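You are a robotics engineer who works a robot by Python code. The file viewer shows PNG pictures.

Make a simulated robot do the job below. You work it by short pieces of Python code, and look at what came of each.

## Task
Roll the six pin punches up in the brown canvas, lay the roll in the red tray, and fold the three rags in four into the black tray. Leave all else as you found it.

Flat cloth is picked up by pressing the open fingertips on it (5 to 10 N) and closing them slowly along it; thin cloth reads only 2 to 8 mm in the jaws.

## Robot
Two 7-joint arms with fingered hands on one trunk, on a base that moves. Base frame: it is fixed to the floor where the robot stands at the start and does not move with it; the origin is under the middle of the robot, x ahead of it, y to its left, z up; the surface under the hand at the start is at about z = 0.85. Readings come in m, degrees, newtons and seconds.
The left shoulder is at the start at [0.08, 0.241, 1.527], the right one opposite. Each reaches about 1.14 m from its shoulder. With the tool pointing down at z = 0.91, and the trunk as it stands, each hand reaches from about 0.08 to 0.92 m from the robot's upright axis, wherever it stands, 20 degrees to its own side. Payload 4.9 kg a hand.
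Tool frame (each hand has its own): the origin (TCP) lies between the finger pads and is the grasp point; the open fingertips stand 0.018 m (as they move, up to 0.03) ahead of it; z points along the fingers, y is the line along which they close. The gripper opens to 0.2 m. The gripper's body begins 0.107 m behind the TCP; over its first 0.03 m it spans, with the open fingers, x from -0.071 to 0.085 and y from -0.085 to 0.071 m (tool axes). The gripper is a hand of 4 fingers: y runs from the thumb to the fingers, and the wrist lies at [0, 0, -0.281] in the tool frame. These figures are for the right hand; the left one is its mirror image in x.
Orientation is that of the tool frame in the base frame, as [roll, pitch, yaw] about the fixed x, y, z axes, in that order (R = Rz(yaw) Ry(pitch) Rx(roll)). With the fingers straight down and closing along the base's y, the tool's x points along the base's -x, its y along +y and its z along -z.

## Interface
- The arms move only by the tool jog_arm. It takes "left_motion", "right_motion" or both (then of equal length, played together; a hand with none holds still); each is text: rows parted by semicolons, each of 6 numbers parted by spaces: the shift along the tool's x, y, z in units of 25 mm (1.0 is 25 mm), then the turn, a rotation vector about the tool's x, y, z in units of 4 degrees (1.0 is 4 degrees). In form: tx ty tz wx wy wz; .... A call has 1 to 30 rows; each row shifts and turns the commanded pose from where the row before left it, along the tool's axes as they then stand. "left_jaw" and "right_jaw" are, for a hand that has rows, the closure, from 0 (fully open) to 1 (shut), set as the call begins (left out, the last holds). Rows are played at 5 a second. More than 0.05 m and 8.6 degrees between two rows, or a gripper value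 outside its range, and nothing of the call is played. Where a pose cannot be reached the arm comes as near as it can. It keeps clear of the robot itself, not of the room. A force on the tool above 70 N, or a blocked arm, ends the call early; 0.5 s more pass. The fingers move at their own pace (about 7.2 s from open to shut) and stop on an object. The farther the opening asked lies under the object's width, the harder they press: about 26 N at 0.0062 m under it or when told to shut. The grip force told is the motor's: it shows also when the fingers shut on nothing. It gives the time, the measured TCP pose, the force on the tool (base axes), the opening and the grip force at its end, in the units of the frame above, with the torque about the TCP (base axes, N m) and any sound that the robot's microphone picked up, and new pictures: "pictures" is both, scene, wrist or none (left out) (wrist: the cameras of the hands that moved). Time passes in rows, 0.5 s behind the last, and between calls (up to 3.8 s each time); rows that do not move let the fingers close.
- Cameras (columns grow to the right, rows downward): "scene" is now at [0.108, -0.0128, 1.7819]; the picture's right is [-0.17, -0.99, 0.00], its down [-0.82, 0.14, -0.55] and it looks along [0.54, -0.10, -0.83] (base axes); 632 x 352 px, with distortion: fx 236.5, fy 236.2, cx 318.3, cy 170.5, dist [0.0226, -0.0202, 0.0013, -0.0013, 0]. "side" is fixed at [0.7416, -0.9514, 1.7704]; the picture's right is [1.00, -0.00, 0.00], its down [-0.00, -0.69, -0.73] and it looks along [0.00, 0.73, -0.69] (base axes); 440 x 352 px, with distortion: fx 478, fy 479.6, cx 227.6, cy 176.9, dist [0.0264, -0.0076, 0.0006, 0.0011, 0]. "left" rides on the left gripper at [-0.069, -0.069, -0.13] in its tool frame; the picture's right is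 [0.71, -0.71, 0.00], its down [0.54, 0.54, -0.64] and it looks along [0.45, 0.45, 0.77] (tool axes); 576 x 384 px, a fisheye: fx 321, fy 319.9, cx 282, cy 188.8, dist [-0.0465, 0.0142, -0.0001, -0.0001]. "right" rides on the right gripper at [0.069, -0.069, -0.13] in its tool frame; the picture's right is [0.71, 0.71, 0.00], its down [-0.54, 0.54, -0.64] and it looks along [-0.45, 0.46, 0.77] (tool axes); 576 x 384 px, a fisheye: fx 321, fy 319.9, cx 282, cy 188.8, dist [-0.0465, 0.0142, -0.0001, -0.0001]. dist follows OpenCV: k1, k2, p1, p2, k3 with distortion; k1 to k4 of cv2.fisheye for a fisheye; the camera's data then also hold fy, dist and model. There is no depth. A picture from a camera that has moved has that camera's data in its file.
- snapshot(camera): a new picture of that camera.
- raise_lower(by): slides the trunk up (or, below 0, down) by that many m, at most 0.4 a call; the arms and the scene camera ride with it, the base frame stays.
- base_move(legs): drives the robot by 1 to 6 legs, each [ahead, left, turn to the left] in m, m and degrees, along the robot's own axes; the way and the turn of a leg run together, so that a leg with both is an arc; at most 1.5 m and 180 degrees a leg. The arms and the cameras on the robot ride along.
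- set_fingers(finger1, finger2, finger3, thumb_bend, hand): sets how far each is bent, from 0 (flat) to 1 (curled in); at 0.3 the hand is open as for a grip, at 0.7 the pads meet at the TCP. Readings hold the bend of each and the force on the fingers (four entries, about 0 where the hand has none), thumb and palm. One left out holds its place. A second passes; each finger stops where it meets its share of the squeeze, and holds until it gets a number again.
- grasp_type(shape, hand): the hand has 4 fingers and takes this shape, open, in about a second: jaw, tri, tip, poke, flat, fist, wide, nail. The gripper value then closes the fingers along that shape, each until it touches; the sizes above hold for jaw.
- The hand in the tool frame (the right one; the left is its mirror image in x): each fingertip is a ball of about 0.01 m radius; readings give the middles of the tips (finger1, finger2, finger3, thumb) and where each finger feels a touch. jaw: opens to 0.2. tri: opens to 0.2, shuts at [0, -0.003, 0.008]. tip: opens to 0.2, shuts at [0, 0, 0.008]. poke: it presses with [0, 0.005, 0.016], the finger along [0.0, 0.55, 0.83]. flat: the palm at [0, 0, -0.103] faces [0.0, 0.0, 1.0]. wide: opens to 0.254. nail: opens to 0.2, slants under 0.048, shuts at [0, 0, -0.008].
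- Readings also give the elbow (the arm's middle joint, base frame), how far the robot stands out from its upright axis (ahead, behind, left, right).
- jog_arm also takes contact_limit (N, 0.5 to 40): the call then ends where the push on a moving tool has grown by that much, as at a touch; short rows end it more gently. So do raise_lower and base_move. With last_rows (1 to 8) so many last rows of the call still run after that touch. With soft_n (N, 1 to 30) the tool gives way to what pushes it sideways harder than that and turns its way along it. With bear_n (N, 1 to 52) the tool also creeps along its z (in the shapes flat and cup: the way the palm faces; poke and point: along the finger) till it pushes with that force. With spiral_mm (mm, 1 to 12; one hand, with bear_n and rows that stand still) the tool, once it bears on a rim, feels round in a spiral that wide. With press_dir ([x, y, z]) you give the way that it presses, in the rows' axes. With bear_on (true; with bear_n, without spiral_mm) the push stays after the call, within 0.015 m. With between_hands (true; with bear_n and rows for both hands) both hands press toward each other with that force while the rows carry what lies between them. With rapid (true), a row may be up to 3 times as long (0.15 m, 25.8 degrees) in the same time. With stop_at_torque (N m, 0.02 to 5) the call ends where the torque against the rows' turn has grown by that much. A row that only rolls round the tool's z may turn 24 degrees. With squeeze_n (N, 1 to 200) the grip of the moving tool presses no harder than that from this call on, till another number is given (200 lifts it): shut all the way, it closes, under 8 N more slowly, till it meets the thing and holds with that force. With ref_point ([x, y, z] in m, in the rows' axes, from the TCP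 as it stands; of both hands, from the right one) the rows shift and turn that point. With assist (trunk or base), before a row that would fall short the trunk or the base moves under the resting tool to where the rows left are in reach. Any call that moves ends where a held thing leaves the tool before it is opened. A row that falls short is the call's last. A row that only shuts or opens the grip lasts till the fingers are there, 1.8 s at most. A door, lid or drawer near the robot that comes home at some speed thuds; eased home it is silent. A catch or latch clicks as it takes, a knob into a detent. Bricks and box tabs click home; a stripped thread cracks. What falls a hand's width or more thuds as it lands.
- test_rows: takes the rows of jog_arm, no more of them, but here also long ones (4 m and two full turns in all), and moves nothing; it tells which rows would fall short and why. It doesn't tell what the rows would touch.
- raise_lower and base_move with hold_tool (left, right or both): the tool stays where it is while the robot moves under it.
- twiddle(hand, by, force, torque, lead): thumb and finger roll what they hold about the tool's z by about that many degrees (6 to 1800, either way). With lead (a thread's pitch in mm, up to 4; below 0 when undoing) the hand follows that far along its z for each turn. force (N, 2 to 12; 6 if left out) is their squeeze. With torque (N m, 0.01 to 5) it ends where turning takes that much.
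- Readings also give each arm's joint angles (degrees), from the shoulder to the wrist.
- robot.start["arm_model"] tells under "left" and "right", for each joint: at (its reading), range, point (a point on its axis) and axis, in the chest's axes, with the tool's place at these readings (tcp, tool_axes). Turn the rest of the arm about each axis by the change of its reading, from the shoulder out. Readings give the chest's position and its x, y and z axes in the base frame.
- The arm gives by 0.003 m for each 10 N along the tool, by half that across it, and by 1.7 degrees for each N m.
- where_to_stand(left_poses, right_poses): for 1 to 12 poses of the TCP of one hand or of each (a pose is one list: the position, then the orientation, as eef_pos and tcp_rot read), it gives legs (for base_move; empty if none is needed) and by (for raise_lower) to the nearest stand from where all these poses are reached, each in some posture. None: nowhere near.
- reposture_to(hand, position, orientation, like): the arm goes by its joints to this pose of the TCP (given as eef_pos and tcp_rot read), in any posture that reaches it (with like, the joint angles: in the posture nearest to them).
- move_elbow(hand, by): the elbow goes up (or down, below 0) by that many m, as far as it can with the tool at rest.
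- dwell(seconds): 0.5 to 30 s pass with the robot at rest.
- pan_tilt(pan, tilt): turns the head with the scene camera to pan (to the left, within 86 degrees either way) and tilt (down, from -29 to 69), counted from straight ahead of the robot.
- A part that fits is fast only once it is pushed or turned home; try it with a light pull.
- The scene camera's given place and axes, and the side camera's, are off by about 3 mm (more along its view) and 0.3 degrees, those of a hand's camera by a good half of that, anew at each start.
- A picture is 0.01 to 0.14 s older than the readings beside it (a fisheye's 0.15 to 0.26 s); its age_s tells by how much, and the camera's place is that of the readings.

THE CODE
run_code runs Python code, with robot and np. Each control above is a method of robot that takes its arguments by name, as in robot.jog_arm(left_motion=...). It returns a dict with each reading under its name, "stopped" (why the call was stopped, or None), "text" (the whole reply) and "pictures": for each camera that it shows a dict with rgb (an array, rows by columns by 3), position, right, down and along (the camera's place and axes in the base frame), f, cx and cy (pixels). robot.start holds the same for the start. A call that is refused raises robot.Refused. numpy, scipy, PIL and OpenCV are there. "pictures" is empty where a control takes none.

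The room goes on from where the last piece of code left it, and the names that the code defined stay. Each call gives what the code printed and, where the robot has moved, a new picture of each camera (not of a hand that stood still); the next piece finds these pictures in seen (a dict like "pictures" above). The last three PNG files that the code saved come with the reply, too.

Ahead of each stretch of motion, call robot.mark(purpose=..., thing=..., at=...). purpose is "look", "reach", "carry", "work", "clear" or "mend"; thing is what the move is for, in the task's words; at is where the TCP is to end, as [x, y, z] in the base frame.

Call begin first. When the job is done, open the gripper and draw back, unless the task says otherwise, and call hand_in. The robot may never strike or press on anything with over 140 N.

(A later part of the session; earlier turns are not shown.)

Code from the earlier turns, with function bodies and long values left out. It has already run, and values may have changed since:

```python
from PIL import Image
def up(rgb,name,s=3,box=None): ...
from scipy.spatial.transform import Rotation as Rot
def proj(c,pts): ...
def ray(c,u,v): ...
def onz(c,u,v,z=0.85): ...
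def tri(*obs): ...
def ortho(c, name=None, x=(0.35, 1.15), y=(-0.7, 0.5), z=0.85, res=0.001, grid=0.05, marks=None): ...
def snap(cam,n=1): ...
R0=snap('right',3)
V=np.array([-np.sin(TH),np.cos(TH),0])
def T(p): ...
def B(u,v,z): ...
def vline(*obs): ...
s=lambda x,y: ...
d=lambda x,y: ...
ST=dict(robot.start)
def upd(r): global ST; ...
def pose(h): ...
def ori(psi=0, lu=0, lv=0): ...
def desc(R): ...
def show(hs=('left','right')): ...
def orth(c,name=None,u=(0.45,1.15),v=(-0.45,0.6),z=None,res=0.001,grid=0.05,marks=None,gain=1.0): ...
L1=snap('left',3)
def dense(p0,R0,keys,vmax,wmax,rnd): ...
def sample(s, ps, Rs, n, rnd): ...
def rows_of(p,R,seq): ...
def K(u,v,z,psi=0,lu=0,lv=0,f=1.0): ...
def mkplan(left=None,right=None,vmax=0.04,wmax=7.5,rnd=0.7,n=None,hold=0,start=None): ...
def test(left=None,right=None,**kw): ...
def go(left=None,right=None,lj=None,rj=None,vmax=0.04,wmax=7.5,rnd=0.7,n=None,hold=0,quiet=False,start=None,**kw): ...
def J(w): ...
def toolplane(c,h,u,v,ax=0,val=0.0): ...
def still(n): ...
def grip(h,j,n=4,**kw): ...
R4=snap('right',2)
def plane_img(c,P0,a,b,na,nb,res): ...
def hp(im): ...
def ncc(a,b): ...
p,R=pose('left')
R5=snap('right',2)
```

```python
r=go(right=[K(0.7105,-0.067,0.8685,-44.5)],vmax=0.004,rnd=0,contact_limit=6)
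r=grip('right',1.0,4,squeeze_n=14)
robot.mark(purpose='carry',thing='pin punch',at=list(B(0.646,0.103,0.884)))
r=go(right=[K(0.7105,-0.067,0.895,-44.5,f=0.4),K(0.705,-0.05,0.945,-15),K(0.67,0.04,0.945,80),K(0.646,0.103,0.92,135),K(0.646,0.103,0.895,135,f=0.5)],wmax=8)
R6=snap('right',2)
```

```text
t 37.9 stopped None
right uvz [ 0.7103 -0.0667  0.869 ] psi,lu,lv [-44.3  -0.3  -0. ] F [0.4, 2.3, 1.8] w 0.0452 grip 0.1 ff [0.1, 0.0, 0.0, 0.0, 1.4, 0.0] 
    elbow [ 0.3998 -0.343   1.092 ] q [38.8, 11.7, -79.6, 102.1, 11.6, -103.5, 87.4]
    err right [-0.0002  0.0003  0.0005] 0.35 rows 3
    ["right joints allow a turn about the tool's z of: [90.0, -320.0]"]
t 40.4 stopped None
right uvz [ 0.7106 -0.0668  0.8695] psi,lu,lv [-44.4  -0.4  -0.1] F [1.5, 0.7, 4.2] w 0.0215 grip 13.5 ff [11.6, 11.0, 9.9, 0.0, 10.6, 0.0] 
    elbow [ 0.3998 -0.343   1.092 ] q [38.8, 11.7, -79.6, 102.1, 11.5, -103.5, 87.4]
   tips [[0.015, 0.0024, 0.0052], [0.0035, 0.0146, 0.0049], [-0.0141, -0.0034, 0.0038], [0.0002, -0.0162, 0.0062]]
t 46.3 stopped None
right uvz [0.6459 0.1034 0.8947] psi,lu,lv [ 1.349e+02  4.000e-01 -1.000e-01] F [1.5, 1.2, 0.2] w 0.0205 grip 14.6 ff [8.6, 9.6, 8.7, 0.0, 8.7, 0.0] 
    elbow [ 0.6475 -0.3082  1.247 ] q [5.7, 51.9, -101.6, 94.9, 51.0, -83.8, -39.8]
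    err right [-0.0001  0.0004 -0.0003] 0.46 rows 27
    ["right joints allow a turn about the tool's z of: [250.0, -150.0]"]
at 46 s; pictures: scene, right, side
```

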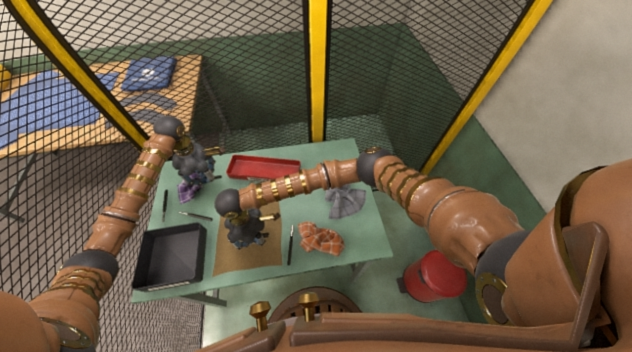

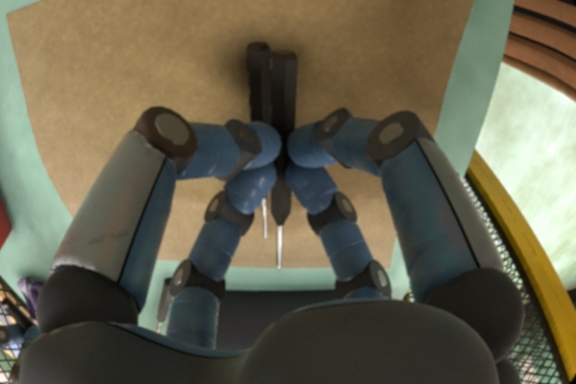

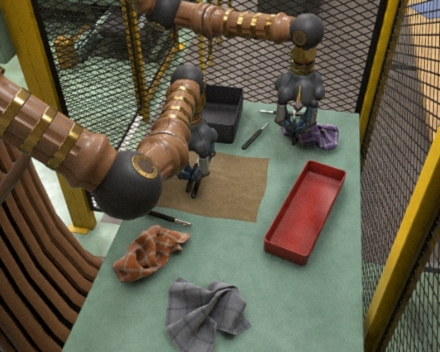

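```python
up(R6['rgb'],'a.png',4,(200,20,380,290))
print('lying',T(onz(R6,258,48,0.859)),T(onz(R6,266,238,0.859)))
print('held',T(onz(R6,284,58,0.8947-0.0125)),T(onz(R6,280,268,0.8947-0.0125)))
orth(R6,'b.png',u=(0.5,0.87),v=(-0.05,0.32),z=0.853,res=0.0005)
```

```text
lying [0.6586 0.0497 0.859 ] [0.6589 0.1961 0.859 ]
held [0.6454 0.0487 0.8822] [0.6481 0.2044 0.8822]
at 46 s; pictures: a.png, b.png
```

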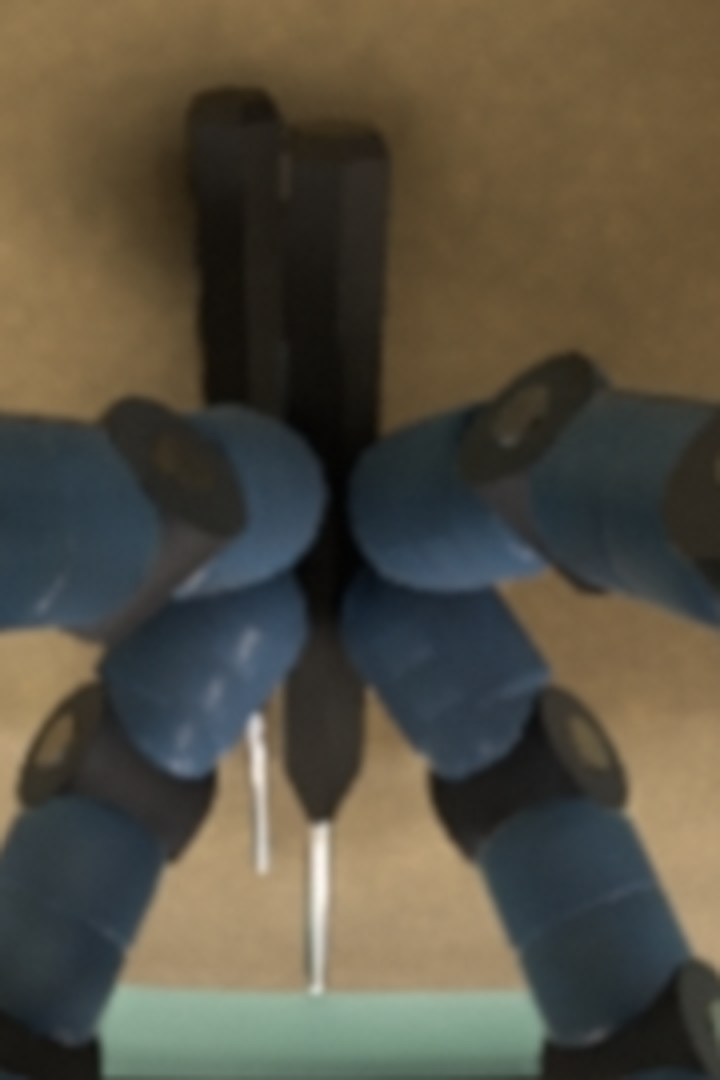

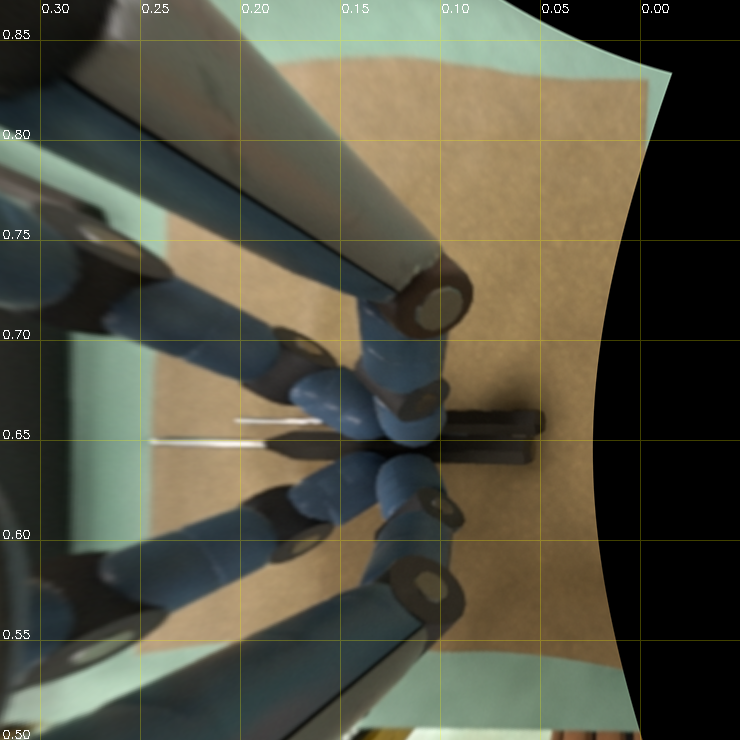

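```python
r=go(right=[K(0.6452,0.103,0.8825,136)],vmax=0.008,rnd=0.4,quiet=True)
r=grip('right',J(0.04),3)
robot.mark(purpose='reach',thing='pin punch',at=list(B(0.590,-0.029,0.869)))
r=go(right=[K(0.645,0.10,0.915,134,f=0.6),K(0.61,0.01,0.935,65),K(0.590,-0.029,0.915,33),K(0.590,-0.029,0.888,33,f=0.5)],rj=J(0.04),wmax=8)
R7=snap('right',2);orth(R7,'b.png',u=(0.49,0.78),v=(-0.15,0.25),z=0.8565,res=0.0005)
```

```text
t 48.8 stopped None
right uvz [0.6455 0.1031 0.8832] psi,lu,lv [ 1.359e+02 -1.000e-01  1.000e-01] F [0.5, 0.9, 3.2] w 0.0403 grip 0.0 ff [0.0, 0.0, 2.4, 0.0, 0.1, 0.0] 
    elbow [ 0.6452 -0.3066  1.244 ] q [5.3, 51.5, -102.3, 93.8, 50.1, -82.8, -40.7]
   tips [[0.0289, 0.0003, 0.0081], [-0.0001, 0.0294, 0.0081], [-0.029, 0.0002, 0.0073], [-0.0001, -0.0302, 0.0078]]
t 52.7 stopped None
right uvz [ 0.59   -0.029   0.8872] psi,lu,lv [33.3  0.1 -0.1] F [1.2, 1.2, -0.5] w 0.0403 grip 0.0 ff [0.0, 0.0, 0.0, 0.0, 0.0, 0.0] 
    elbow [ 0.4688 -0.426   1.129 ] q [44.2, 28.7, -112.3, 113.8, 26.8, -100.6, 42.7]
    err right [-0.      0.     -0.0008] 0.32 rows 17
    ["right joints allow a turn about the tool's z of: [150.0, -270.0]"]
at 53 s; pictures: scene, right, side, b.png
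```

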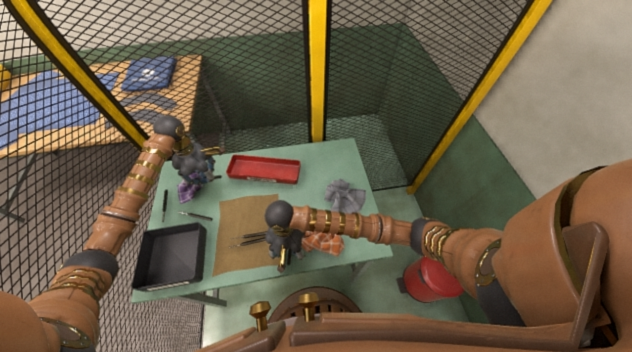

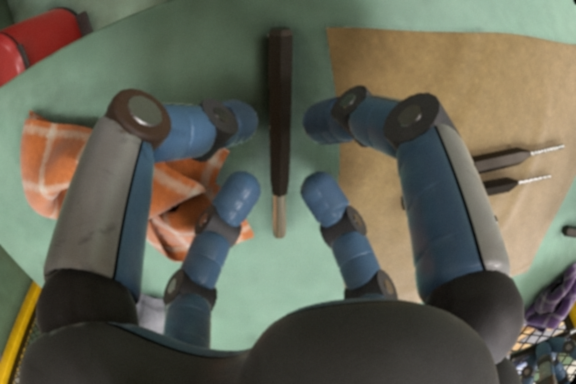

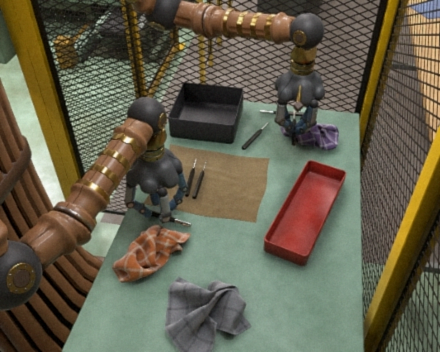

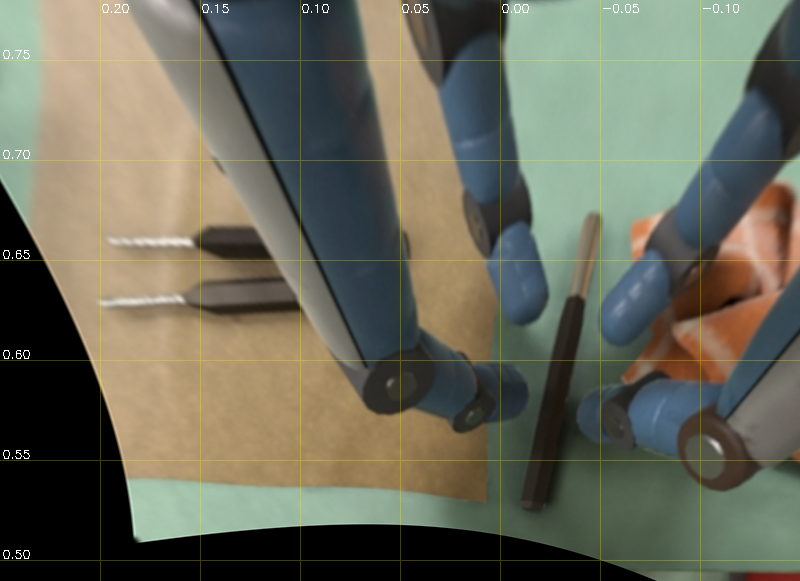

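```python
r=go(right=[K(0.590,-0.0295,0.869,33.5)],vmax=0.005,rnd=0,contact_limit=6)
r=grip('right',1.0,4,squeeze_n=14)
robot.mark(purpose='carry',thing='pin punch',at=list(B(0.646,0.11,0.883)))
r=go(right=[K(0.590,-0.029,0.895,33.5,f=0.4),K(0.60,-0.01,0.925,55),K(0.646,0.11,0.915,135),K(0.646,0.11,0.895,135,f=0.5)],wmax=8)
R8=snap('right',2);up(R8['rgb'],'a.png',4,(180,20,380,290))
```

```text
t 54.2 stopped None
right uvz [ 0.5898 -0.0301  0.8696] psi,lu,lv [33.4  0.1 -0.1] F [-0.5, 0.3, 0.9] w 0.0403 grip 0.1 ff [0.0, 0.0, 0.6, 0.1, 0.0, 0.0] 
    elbow [ 0.4661 -0.4286  1.128 ] q [44.9, 28.8, -113.9, 111.9, 26.3, -98.2, 42.4]
    err right [-0.0002 -0.0006  0.0006] 0.14 rows 4
    ["right joints allow a turn about the tool's z of: [150.0, -270.0]"]
t 56.5 stopped None
right uvz [ 0.59   -0.03    0.8708] psi,lu,lv [33.3  0.1 -0.2] F [2.6, 1.8, 5.5] w 0.0188 grip 13.8 ff [12.5, 12.5, 13.2, 0.0, 9.8, 0.0] 
    elbow [ 0.4661 -0.4286  1.128 ] q [44.9, 28.8, -113.7, 112.0, 26.4, -98.3, 42.4]
   tips [[0.0156, 0.0021, 0.0058], [0.003, 0.0139, 0.0058], [-0.0139, -0.0038, 0.0057], [0.0003, -0.0156, 0.0047]]
t 60.3 stopped None
right uvz [0.646  0.1102 0.8925] psi,lu,lv [ 1.351e+02 -1.000e-01  6.000e-01] F [1.0, 0.6, -1.9] w 0.0195 grip 13.4 ff [11.0, 10.5, 10.8, 0.0, 9.1, 0.2] 
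    elbow [ 0.6467 -0.2982  1.246 ] q [4.0, 51.8, -100.8, 93.7, 50.6, -84.4, -39.7]
    err right [ 0.      0.0002 -0.0025] 0.65 rows 17
    ["right joints allow a turn about the tool's z of: [250.0, -150.0]"]
at 60 s; pictures: scene, right, side, a.png
```

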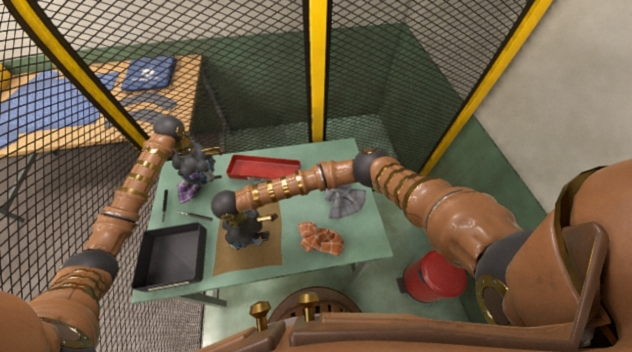

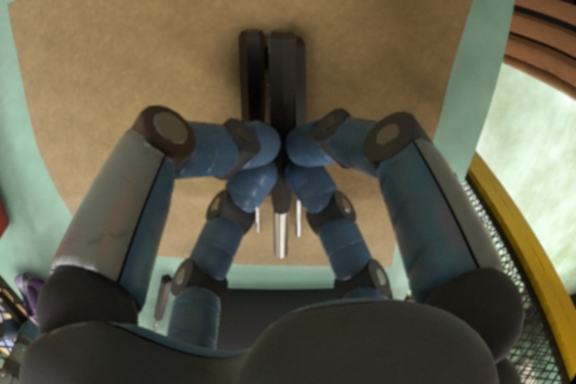

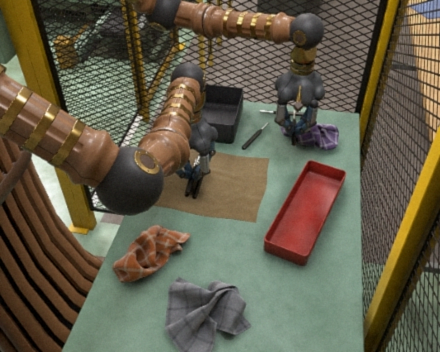

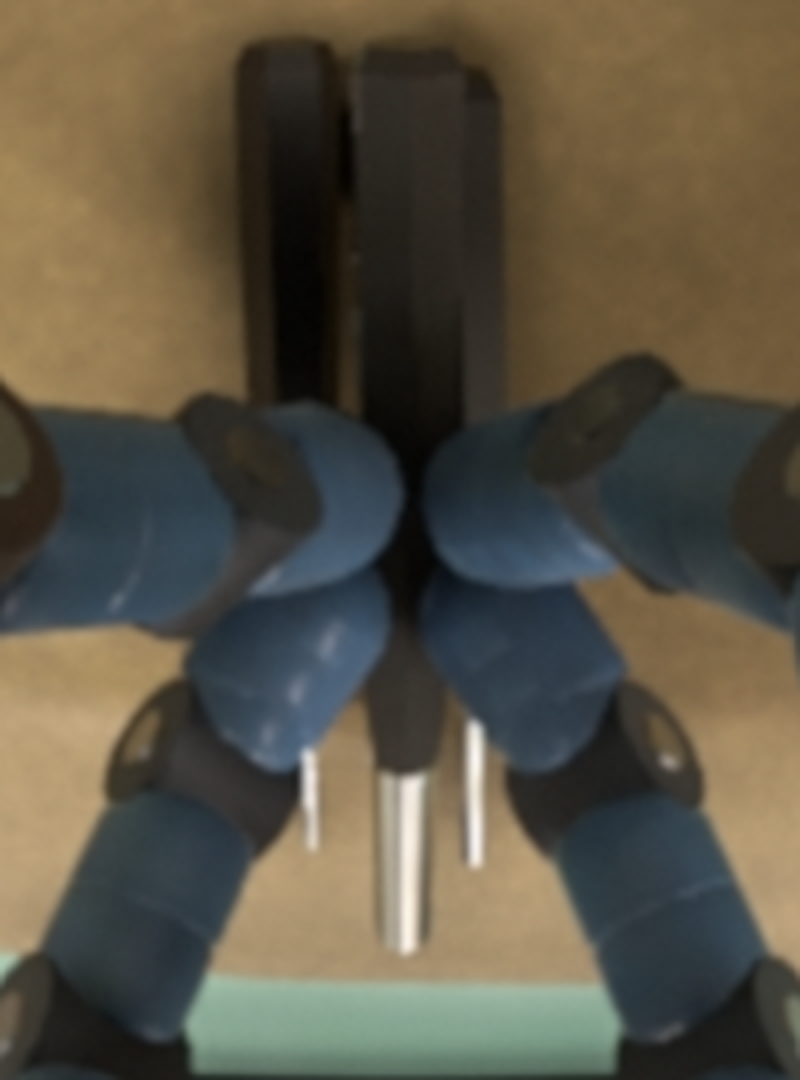

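```python
r=go(right=[K(0.647,0.11,0.8835,136.5)],vmax=0.004,rnd=0,contact_limit=5)
r=grip('right',J(0.04),3)
robot.mark(purpose='carry',thing='pin punch',at=list(B(0.64,0.103,0.885)))
r=go(right=[K(0.647,0.11,0.925,136,f=0.6),K(0.62,-0.03,0.96,135),K(0.60,-0.14,0.97,135),K(0.60,-0.14,0.97,135,f=0.0003)],left=[K(0.89,0.268,0.96,46,f=0.08),K(0.75,0.16,0.945,45),K(0.645,0.103,0.93,45),K(0.645,0.103,0.905,45,f=0.5)])
L3=snap('left',2);up(L3['rgb'],'a.png',4,(180,20,380,290))
```

```text
t 61.3 stopped None
right uvz [0.6462 0.111  0.8835] psi,lu,lv [ 1.364e+02 -1.000e-01 -4.000e-01] F [-1.4, 1.6, -0.9] w 0.0195 grip 14.2 ff [11.0, 10.6, 10.7, 0.0, 9.3, 0.1] 
    elbow [ 0.6443 -0.3017  1.242 ] q [4.5, 51.3, -101.5, 93.3, 50.0, -82.6, -41.4]
    err right [-0.0008  0.001   0.    ] 0.46 rows 3
    ["right joints allow a turn about the tool's z of: [250.0, -150.0]"]
t 63.0 stopped None
right uvz [0.6468 0.1102 0.884 ] psi,lu,lv [ 1.364e+02 -1.000e-01 -4.000e-01] F [-2.1, 1.1, 1.1] w 0.0396 grip 0.2 ff [0.0, 0.1, 0.1, 0.0, 0.0, 0.0] 
    elbow [ 0.6445 -0.3026  1.242 ] q [4.7, 51.3, -101.5, 93.4, 50.0, -82.6, -41.4]
   tips [[0.03, 0.0, 0.0077], [-0.0003, 0.0287, 0.0072], [-0.0287, 0.0002, 0.008], [-0.0001, -0.029, 0.0078]]
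t 67.0 stopped None
left uvz [0.6451 0.1039 0.904 ] psi,lu,lv [44.7  0.1 -0.1] F [0.0, -2.2, -0.5] w 0.0178 grip 17.3 ff [18.8, 17.1, 13.8, 0.0, 14.3, 0.0] 
    elbow [0.3526 0.3975 1.144 ] q [86.0, 34.0, -123.0, 122.4, 28.4, -100.9, 92.9]
right uvz [ 0.6001 -0.1405  0.9706] psi,lu,lv [ 1.354e+02 -1.000e-01  2.000e-01] F [1.2, 0.4, -1.0] w 0.0396 grip 0.2 ff [0.1, 0.1, 0.1, 0.0, 0.1, 0.1] 
    elbow [ 0.6034 -0.552   1.301 ] q [43.0, 62.3, -121.0, 129.8, 49.2, -87.2, -39.9]
    err left [ 0.0001  0.0009 -0.001 ] 0.36 rows 14
    err right [ 0.0001 -0.0005  0.0006] 0.46 rows 14
    ["left joints allow a turn about the tool's z of: [320.0, -90.0]", "right joints allow a turn about the tool's z of: [250.0, -170.0]"]
at 67 s; pictures: scene, right, left, side, a.png
```

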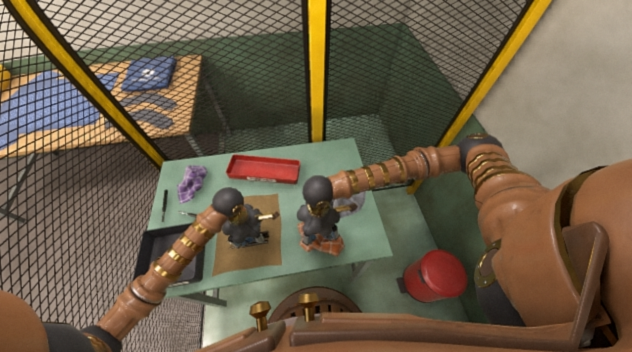

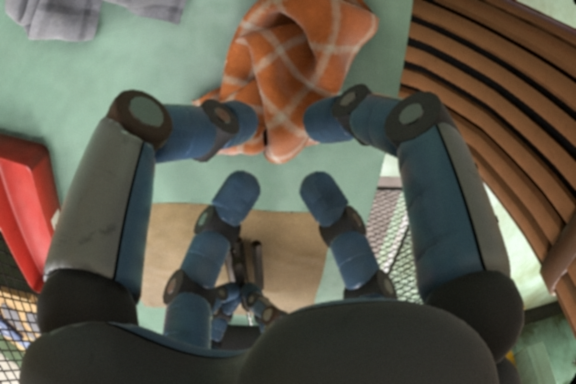

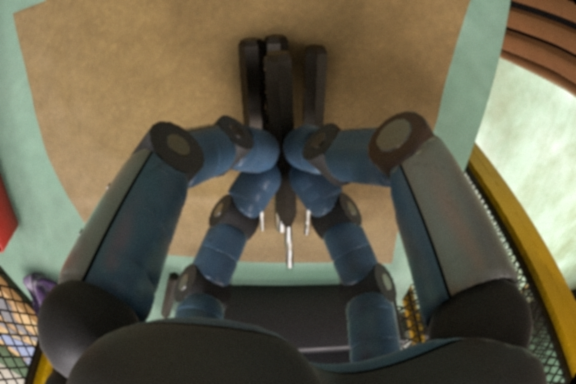

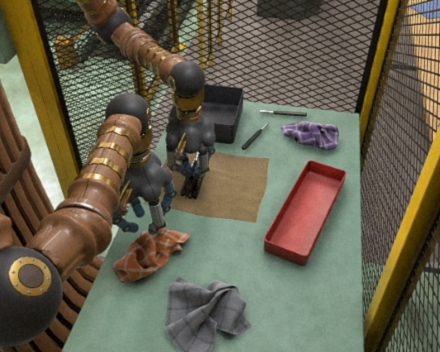

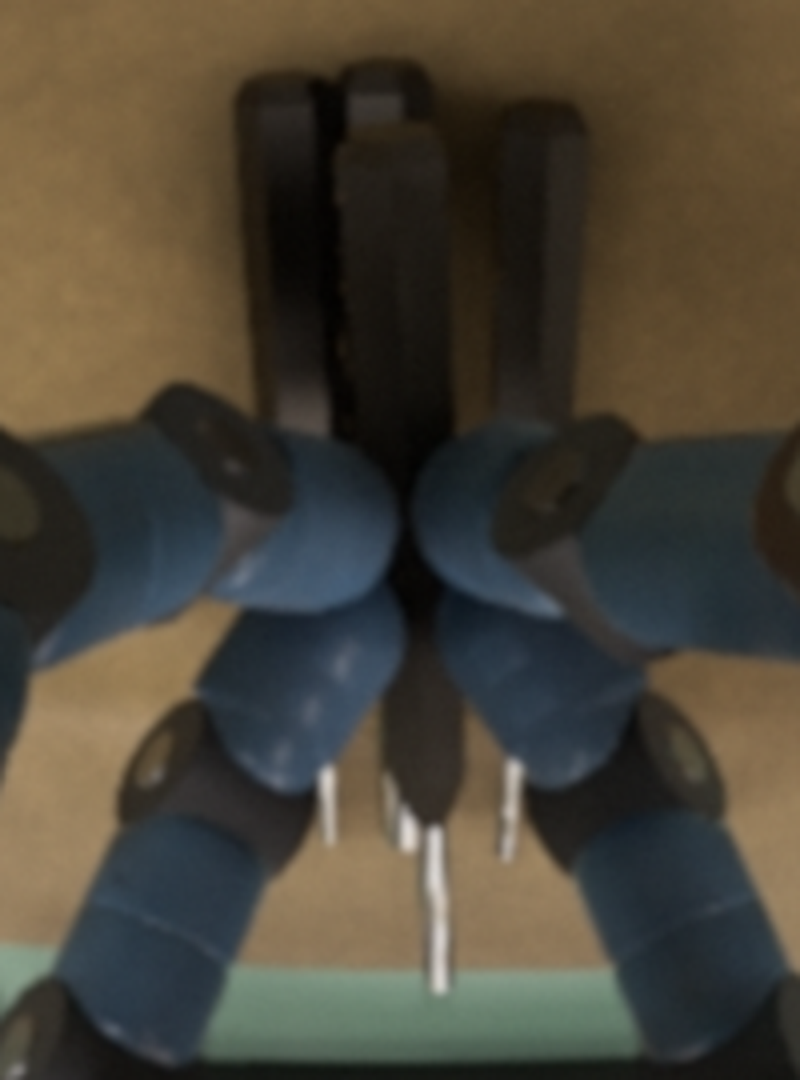

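```python
for nm,a,b in (('C',(251,44),(262,231)),('A',(277,41),(281,232)),('B',(316,51),(307,235))): print(nm,T(onz(L3,*a,0.859)),T(onz(L3,*b,0.859)))
print('held',T(onz(L3,278,58,0.904-0.0125)),T(onz(L3,290,268,0.904-0.0125)))
r=go(left=[K(0.636,0.102,0.889,42.5)],vmax=0.01,rnd=0.3,quiet=True)
r=go(left=[K(0.636,0.102,0.882,42.5)],vmax=0.003,rnd=0,contact_limit=5)
r=grip('left',J(0.04),3)
robot.mark(purpose='reach',thing='pin punch',at=list(B(0.864,0.474,0.869)))
r=go(left=[K(0.636,0.102,0.93,42.5,f=0.6),K(0.76,0.24,0.975,45),K(0.864,0.46,0.96,48),K(0.864,0.472,0.925,48.3,f=0.6)])
L4=snap('left',2);R9=snap('right',2)
Image.fromarray(np.hstack([orth(c,None,u=(0.7,1.0),v=(0.23,0.58),z=0.8565,res=0.0005) for c in (L1,L4)])).save('a.png')
```

```text
C [0.6614 0.0494 0.859 ] [0.6614 0.1983 0.859 ]
A [0.6472 0.048  0.859 ] [0.646  0.1995 0.859 ]
B [0.6257 0.0538 0.859 ] [0.6247 0.2035 0.859 ]
held [0.6463 0.0485 0.8915] [0.6393 0.2047 0.8915]
t 68.9 stopped None
left uvz [0.6359 0.1016 0.8823] psi,lu,lv [42.4 -0.2 -0.1] F [-0.6, -1.3, -1.5] w 0.0178 grip 17.7 ff [18.8, 17.1, 14.0, 0.0, 14.2, 0.0] 
    elbow [0.3484 0.4038 1.148 ] q [86.7, 35.2, -126.5, 121.1, 27.5, -97.1, 92.0]
    err left [-0.0001 -0.0004  0.0003] 0.24 rows 3
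    ["left joints allow a turn about the tool's z of: [320.0, -90.0]"]
t 70.3 stopped None
left uvz [0.6358 0.1017 0.8836] psi,lu,lv [42.4 -0.1  0. ] F [0.2, -0.8, 2.3] w 0.0403 grip 0.0 ff [0.0, 0.0, 0.3, 0.0, 2.0, 0.0] 
    elbow [0.3482 0.4048 1.148 ] q [86.7, 35.2, -126.4, 121.2, 27.7, -97.3, 92.0]
   tips [[-0.0303, 0.0, 0.0083], [0.0, 0.0304, 0.0075], [0.0301, -0.0002, 0.0081], [0.0001, -0.0297, 0.0085]]
t 74.5 stopped stopped in row 14 (left hand): the arm was blocked; the commanded pose is now the measured one
left uvz [0.8326 0.3919 0.961 ] psi,lu,lv [46.8  0.3  0.6] F [-1.0, -1.5, 0.2] w 0.0386 grip 0.0 ff [0.1, 0.0, 0.0, 0.0, 0.1, 0.0] 
    elbow [0.4239 0.4805 1.229 ] q [75.6, 47.7, -86.7, 95.2, 48.5, -96.0, 63.2]
    err left [-0.0314 -0.0801  0.036 ] 1.67 rows 17
    ["left joints allow a turn about the tool's z of: [250.0, -130.0]", 'the left forearm leant on something, up to 44 N', 'stops so far: 1', 'stopped in row 14 (left hand): the arm was blocked; the commanded pose is now the measured one']
at 74 s; pictures: scene, left, side, a.png
```

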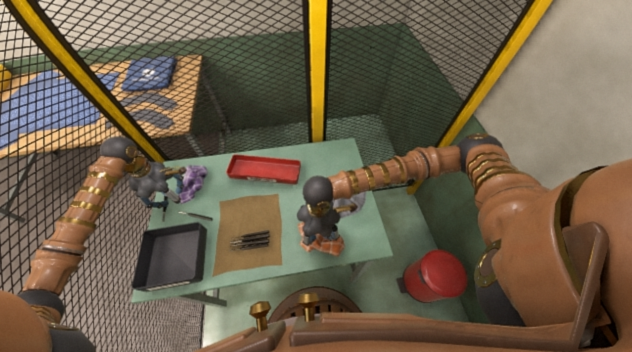

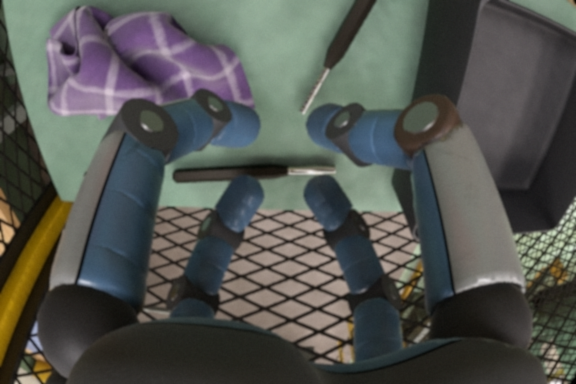

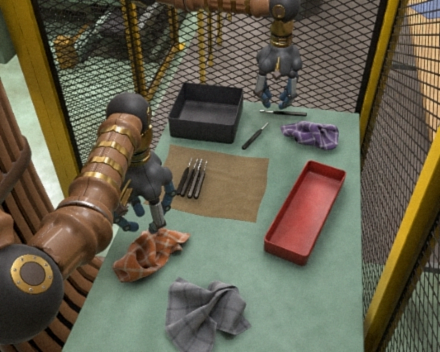

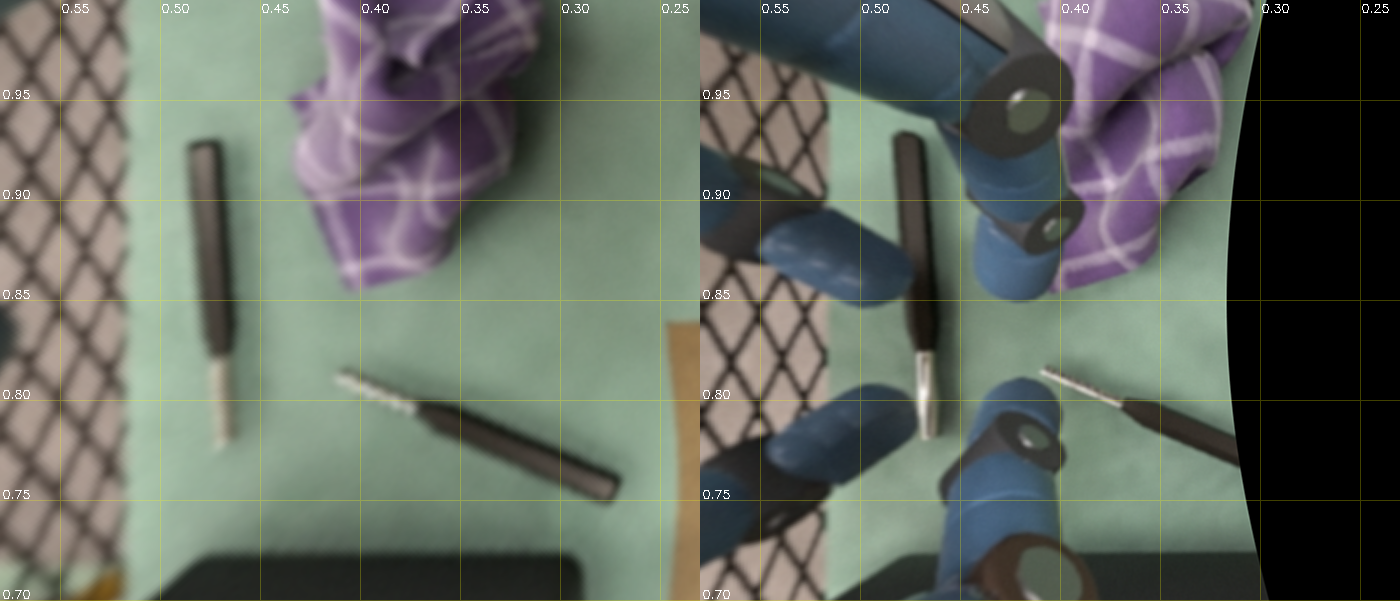

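```python
AM=robot.start['arm_model']
def fk(h,q):
    m=AM[h];Rr=np.eye(3);t=np.zeros(3);pts=[]
    for i in range(7):
        ax=np.array(m['axis'][i]);pt=np.array(m['point'][i]);Ri=Rot.from_rotvec(ax/np.linalg.norm(ax)*np.radians(q[i]-m['at'][i])).as_matrix()
        pts.append(Rr@pt+t)
        t=t+Rr@(pt-Ri@pt);Rr=Rr@Ri
    C=np.array(ST['chest axes']).T;c0=np.array(ST['chest position'])
    tcp=C@(Rr@np.array(m['tcp'])+t)+c0;Rt=C@Rr@np.array(m['tool_axes']).T
    return tcp,Rot.from_matrix(Rt),[C@p+c0 for p in pts]
from scipy.optimize import least_squares
def ik(h,p,R,q0,ez=None,ev=None):
    lo=np.array(AM[h]['range'])[:,0]-1;hi=np.array(AM[h]['range'])[:,1]+1
    def f(q):
        a,Q,pts=fk(h,q);o=[(a-p)*100,(R.inv()*Q).as_rotvec()*20,(q-q0)*0.0003]
        if ez is not None:o.append([(pts[3][2]-ez)*10])
        if ev is not None:o.append([(pts[3]@V-ev)*10])
        return np.concatenate(o)
    s=least_squares(f,np.clip(q0,lo+.1,hi-.1),bounds=(lo,hi));a,Q,pts=fk(h,s.x)
    return np.round(s.x,0),T(pts[3]),round(float(np.linalg.norm(a-p)),4),round(float(np.degrees((R.inv()*Q).magnitude())),1)
q=np.array(ST['left_joint angles']);a,Q,pts=fk('left',q);print(T(a),desc(Q),T(pts[3]),T(pts[1]))
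p,R=pose('left')
for ez in (1.22,1.19,1.16,1.13,1.10): print(ez,ik('left',p,R,q,ez=ez))
for ez in (1.22,1.19,1.16,1.13,1.10): print('E',ez,ik('left',B(0.868,0.472,0.869),ori(48.3),q,ez=ez))
up(snap('scene',3)['rgb'],'a.png',3,(0,60,330,352));up(snap('side',3)['rgb'],'b.png',5,(130,60,330,240))
```

```text
[0.8277 0.3926 0.9637] [46.8  0.2  0.6] [0.4232 0.4821 1.2288] [0.2986 0.1715 1.5283]
1.22 (array([ 74.,  46., -84.,  94.,  47., -97.,  62.]), array([0.4272, 0.4717, 1.22  ]), 0.0, 0.0)
1.19 (array([  73.,   40.,  -77.,   94.,   40., -102.,   57.]), array([0.425 , 0.4385, 1.19  ]), 0.0, 0.0)
1.16 (array([  69.,   32.,  -66.,   94.,   31., -107.,   50.]), array([0.4276, 0.3938, 1.16  ]), 0.0, 0.0)
1.13 (array([  55.,   23.,  -42.,   94.,   17., -112.,   38.]), array([0.4414, 0.3224, 1.1301]), 0.0, 0.0)
1.1 (array([  24.,   19.,   -1.,   94.,    1., -114.,   25.]), array([0.468 , 0.2436, 1.1186]), 0.0001, 0.0)
E 1.22 (array([ 68.,  45., -80.,  71.,  45., -84.,  50.]), array([0.4596, 0.4557, 1.22  ]), 0.0, 0.0)
E 1.19 (array([ 65.,  39., -67.,  71.,  35., -89.,  44.]), array([0.4585, 0.4199, 1.19  ]), 0.0, 0.0)
E 1.16 (array([ 56.,  31., -46.,  71.,  22., -94.,  36.]), array([0.4672, 0.3657, 1.1601]), 0.0, 0.0)
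E 1.13 (array([ 29.,  25.,  -1.,  71.,   0., -97.,  21.]), array([0.5004, 0.2796, 1.1419]), 0.0001, 0.0)
E 1.1 (array([ 28.,  25.,  -0.,  72.,   0., -97.,  21.]), array([0.5004, 0.2784, 1.1416]), 0.0002, 0.1)
at 74 s; pictures: a.png, b.png
```

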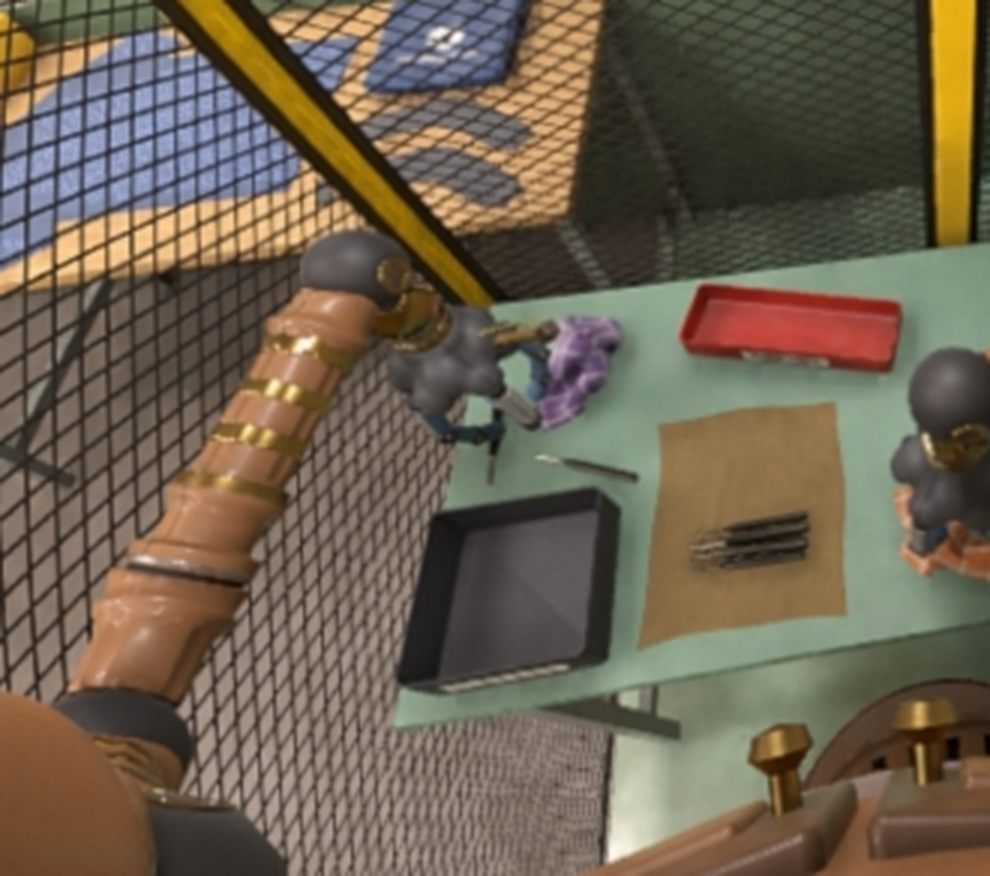

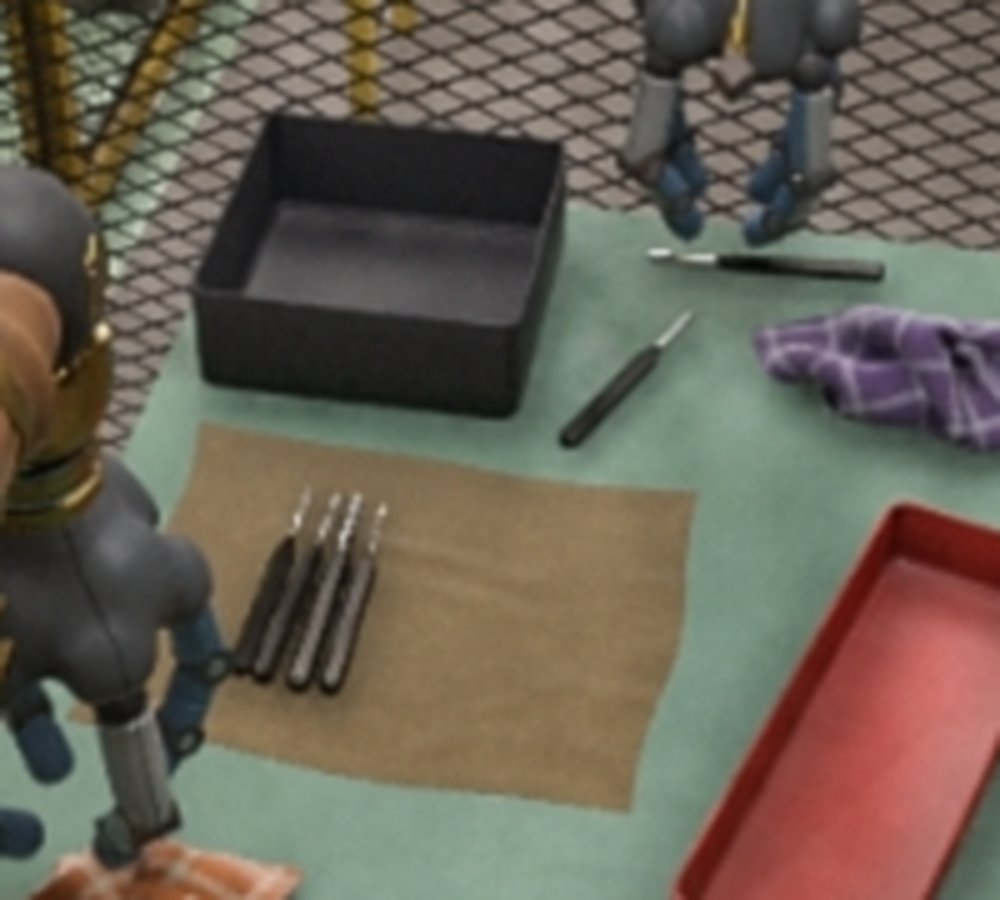

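```python
robot.mark(purpose='mend',thing='left elbow clear of the fence',at=list(pose('left')[0]))
r=upd(robot.move_elbow(hand='left',by=-0.085));show(('left',))
robot.mark(purpose='reach',thing='pin punch',at=list(B(0.870,0.472,0.869)))
r=go(left=[K(0.86,0.445,0.93,48.3,0,-2)],vmax=0.025)
```

```text
t 75.9 stopped None
left uvz [0.8329 0.3913 0.9613] psi,lu,lv [46.8  0.3  0.8] F [0.0, -0.7, 0.5] w 0.0386 grip 0.1 ff [0.1, 0.0, 0.1, 0.0, 0.0, 0.1] 
    elbow [0.427  0.3683 1.147 ] q [66.5, 28.8, -59.6, 95.1, 26.8, -108.9, 45.9]
t 77.5 stopped None
left uvz [0.8594 0.4459 0.9298] psi,lu,lv [48.2  0.2 -2.3] F [-0.4, -1.3, -0.8] w 0.0386 grip 0.1 ff [0.0, 0.1, 0.1, 0.0, 0.0, 0.0] 
    elbow [0.4464 0.385  1.164 ] q [64.0, 32.5, -58.0, 84.8, 25.4, -101.7, 43.7]
    err left [-0.0006  0.0009 -0.0002] 0.4 rows 5
    ["left joints allow a turn about the tool's z of: [240.0, -140.0]", 'stops so far: 1']
at 77 s; pictures: scene, left, side
```

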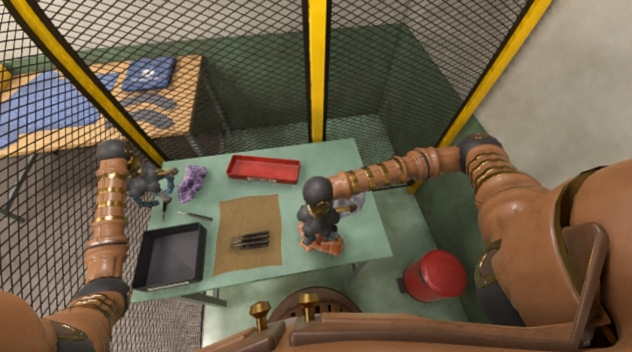

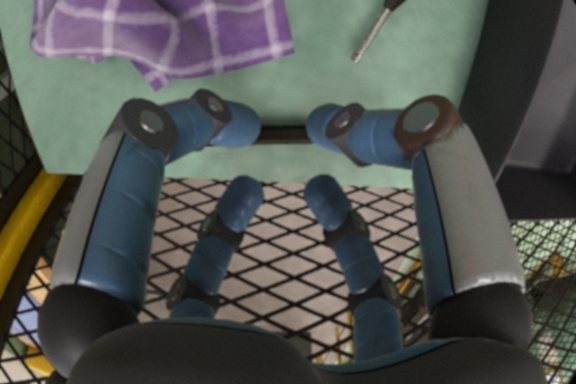

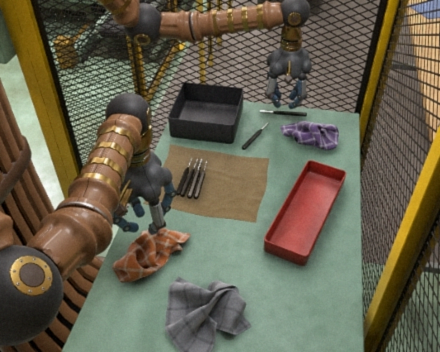

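```python
def predict(h,keys,q0=None,start=None,**kw):
    q=np.array(ST[h+'_joint angles'],float) if q0 is None else np.array(q0,float)
    pl=mkplan(start=start,**{h:keys},**kw)[h][1];out=[]
    lo=np.array(AM[h]['range'])[:,0]-1;hi=np.array(AM[h]['range'])[:,1]+1
    for p,R in pl:
        q0=q.copy()
        def f(x):
            a,Q,pts=fk(h,x);return np.r_[(a-p)*100,(R.inv()*Q).as_rotvec()*20,(x-q0)*0.003]
        q=least_squares(f,np.clip(q,lo+.1,hi-.1),bounds=(lo,hi),xtol=1e-5,ftol=1e-5).x
        a,Q,pts=fk(h,q);out.append((T(pts[3]),q.copy(),np.linalg.norm(a-p)))
    E=np.array([o[0] for o in out]);print(h,'pred elbow v range',E[:,1].min(),E[:,1].max(),'end',E[-1],'q',np.round(q),'maxerr',round(max(o[2] for o in out),4))
    return q
ks=[K(0.870,0.471,0.905,48.3,0,-1),K(0.870,0.472,0.882,48.3,0,0,f=0.6)]
predict('left',ks)
r=go(left=ks,vmax=0.02)
L5=snap('left',2);orth(L5,'a.png',u=(0.7,1.0),v=(0.35,0.58),z=0.8565,res=0.0005,marks=[T(pose('left')[0])])
```

```text
left pred elbow v range 0.3901 0.3937 end [0.4629 0.3931 1.1748] q [ 61.  35. -56.  73.  28. -93.  40.] maxerr 0.0
t 79.5 stopped None
left uvz [0.8707 0.4716 0.8825] psi,lu,lv [48.2 -0.4  0.2] F [-0.5, -0.9, -0.1] w 0.0386 grip 0.0 ff [0.0, 0.0, 0.0, 0.1, 0.1, 0.0] 
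    elbow [0.4578 0.3891 1.171 ] q [61.9, 33.8, -55.6, 74.3, 27.6, -93.9, 39.4]
    err left [ 0.0007 -0.0004  0.0005] 0.42 rows 6
    ["left joints allow a turn about the tool's z of: [230.0, -150.0]", 'stops so far: 1']
at 80 s; pictures: scene, left, side, a.png
```

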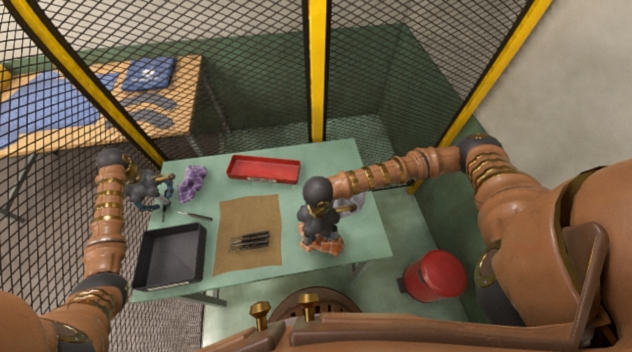

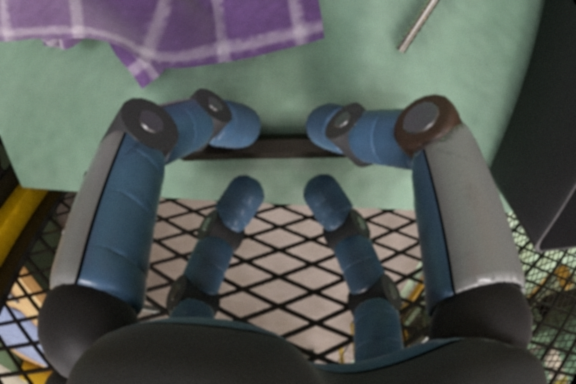

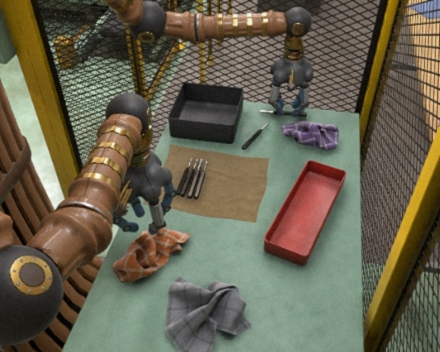

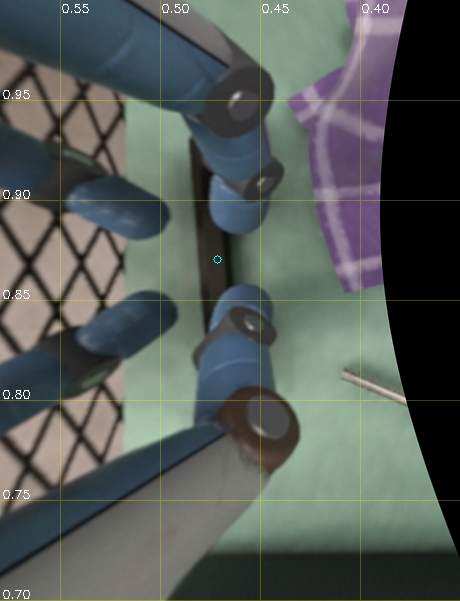

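```python
r=go(left=[K(0.870,0.472,0.869,48.3)],vmax=0.004,rnd=0,contact_limit=6)
r=grip('left',1.0,4,squeeze_n=14)
robot.mark(purpose='carry',thing='pin punch',at=list(B(0.652,0.11,0.885)))
ks=[K(0.870,0.472,0.90,48.3,f=0.4),K(0.855,0.42,0.955,36),K(0.78,0.22,0.955,-5),K(0.652,0.11,0.93,-45),K(0.652,0.11,0.90,-45,f=0.5)]
predict('left',ks)
```

```text
t 80.8 stopped None
left uvz [0.8697 0.4716 0.8697] psi,lu,lv [48.2  0.1  0.1] F [-0.8, -1.2, 1.6] w 0.0386 grip 0.0 ff [0.9, 0.4, 1.0, 0.1, 0.1, 0.0] 
    elbow [0.4596 0.3905 1.172 ] q [61.8, 34.3, -56.8, 72.3, 28.3, -92.4, 39.7]
    err left [-0.0003 -0.0004  0.0007] 0.22 rows 4
    ["left joints allow a turn about the tool's z of: [230.0, -150.0]", 'stops so far: 1']
t 82.9 stopped None
left uvz [0.8697 0.4718 0.87  ] psi,lu,lv [48.3  0.2  0.1] F [-1.5, -0.9, 3.0] w 0.0191 grip 13.7 ff [10.5, 11.4, 13.7, 0.0, 12.0, 0.0] 
    elbow [0.4596 0.3905 1.172 ] q [61.8, 34.3, -56.8, 72.3, 28.3, -92.5, 39.7]
   tips [[-0.0137, -0.0023, 0.0058], [0.0028, 0.0153, 0.0051], [0.0154, 0.0032, 0.0061], [0.0001, -0.0157, 0.0069]]
left pred elbow v range 0.3365 0.3957 end [0.3449 0.3855 1.137 ] q [  87.   32. -122.  120.   27. -101.   -0.] maxerr 0.0
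at 83 s; pictures: scene, left, side
```

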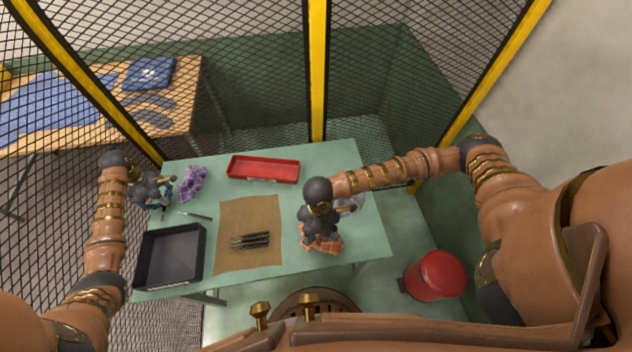

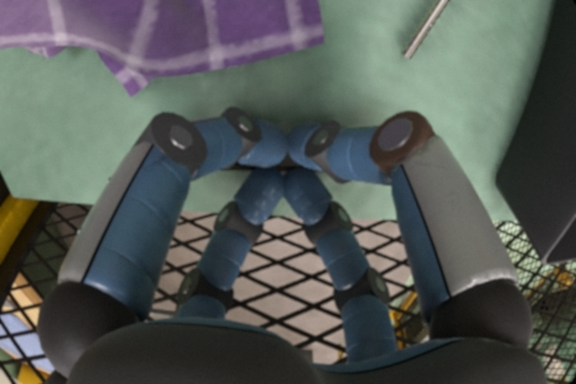

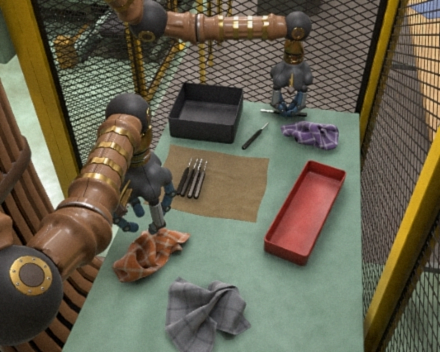

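```python
predict('left',[K(0.636,0.102,0.93,42.5,f=0.6),K(0.76,0.24,0.975,45),K(0.8326,0.392,0.961,47)],q0=[86.7,35.2,-126.4,121.2,27.7,-97.3,92.0],start={'left':(B(0.636,0.102,0.8836),ori(42.4))})
r=go(left=ks)
L6=snap('left',2);R10=snap('right',3);up(R10['rgb'],'a.png',6,(190,200,340,340));up(snap('side',3)['rgb'],'b.png',6,(140,120,290,240))
```

```text
left pred elbow v range 0.4023 0.4827 end [0.4279 0.4827 1.2326] q [ 75.  48. -87.  94.  48. -95.  64.] maxerr 0.0
t 87.7 stopped None
left uvz [0.6529 0.1092 0.8973] psi,lu,lv [-44.6  -0.2  -0.2] F [-0.8, -2.2, -1.8] w 0.0191 grip 13.4 ff [14.1, 13.7, 14.8, 0.0, 13.2, 0.1] 
    elbow [0.3664 0.4111 1.156 ] q [83.2, 36.5, -122.2, 121.0, 30.1, -98.1, 5.3]
    err left [ 0.0009 -0.0008 -0.0027] 0.5 rows 18
    ["left joints allow a turn about the tool's z of: [230.0, -180.0]", 'stops so far: 1']
at 88 s; pictures: scene, left, side, a.png, b.png
```

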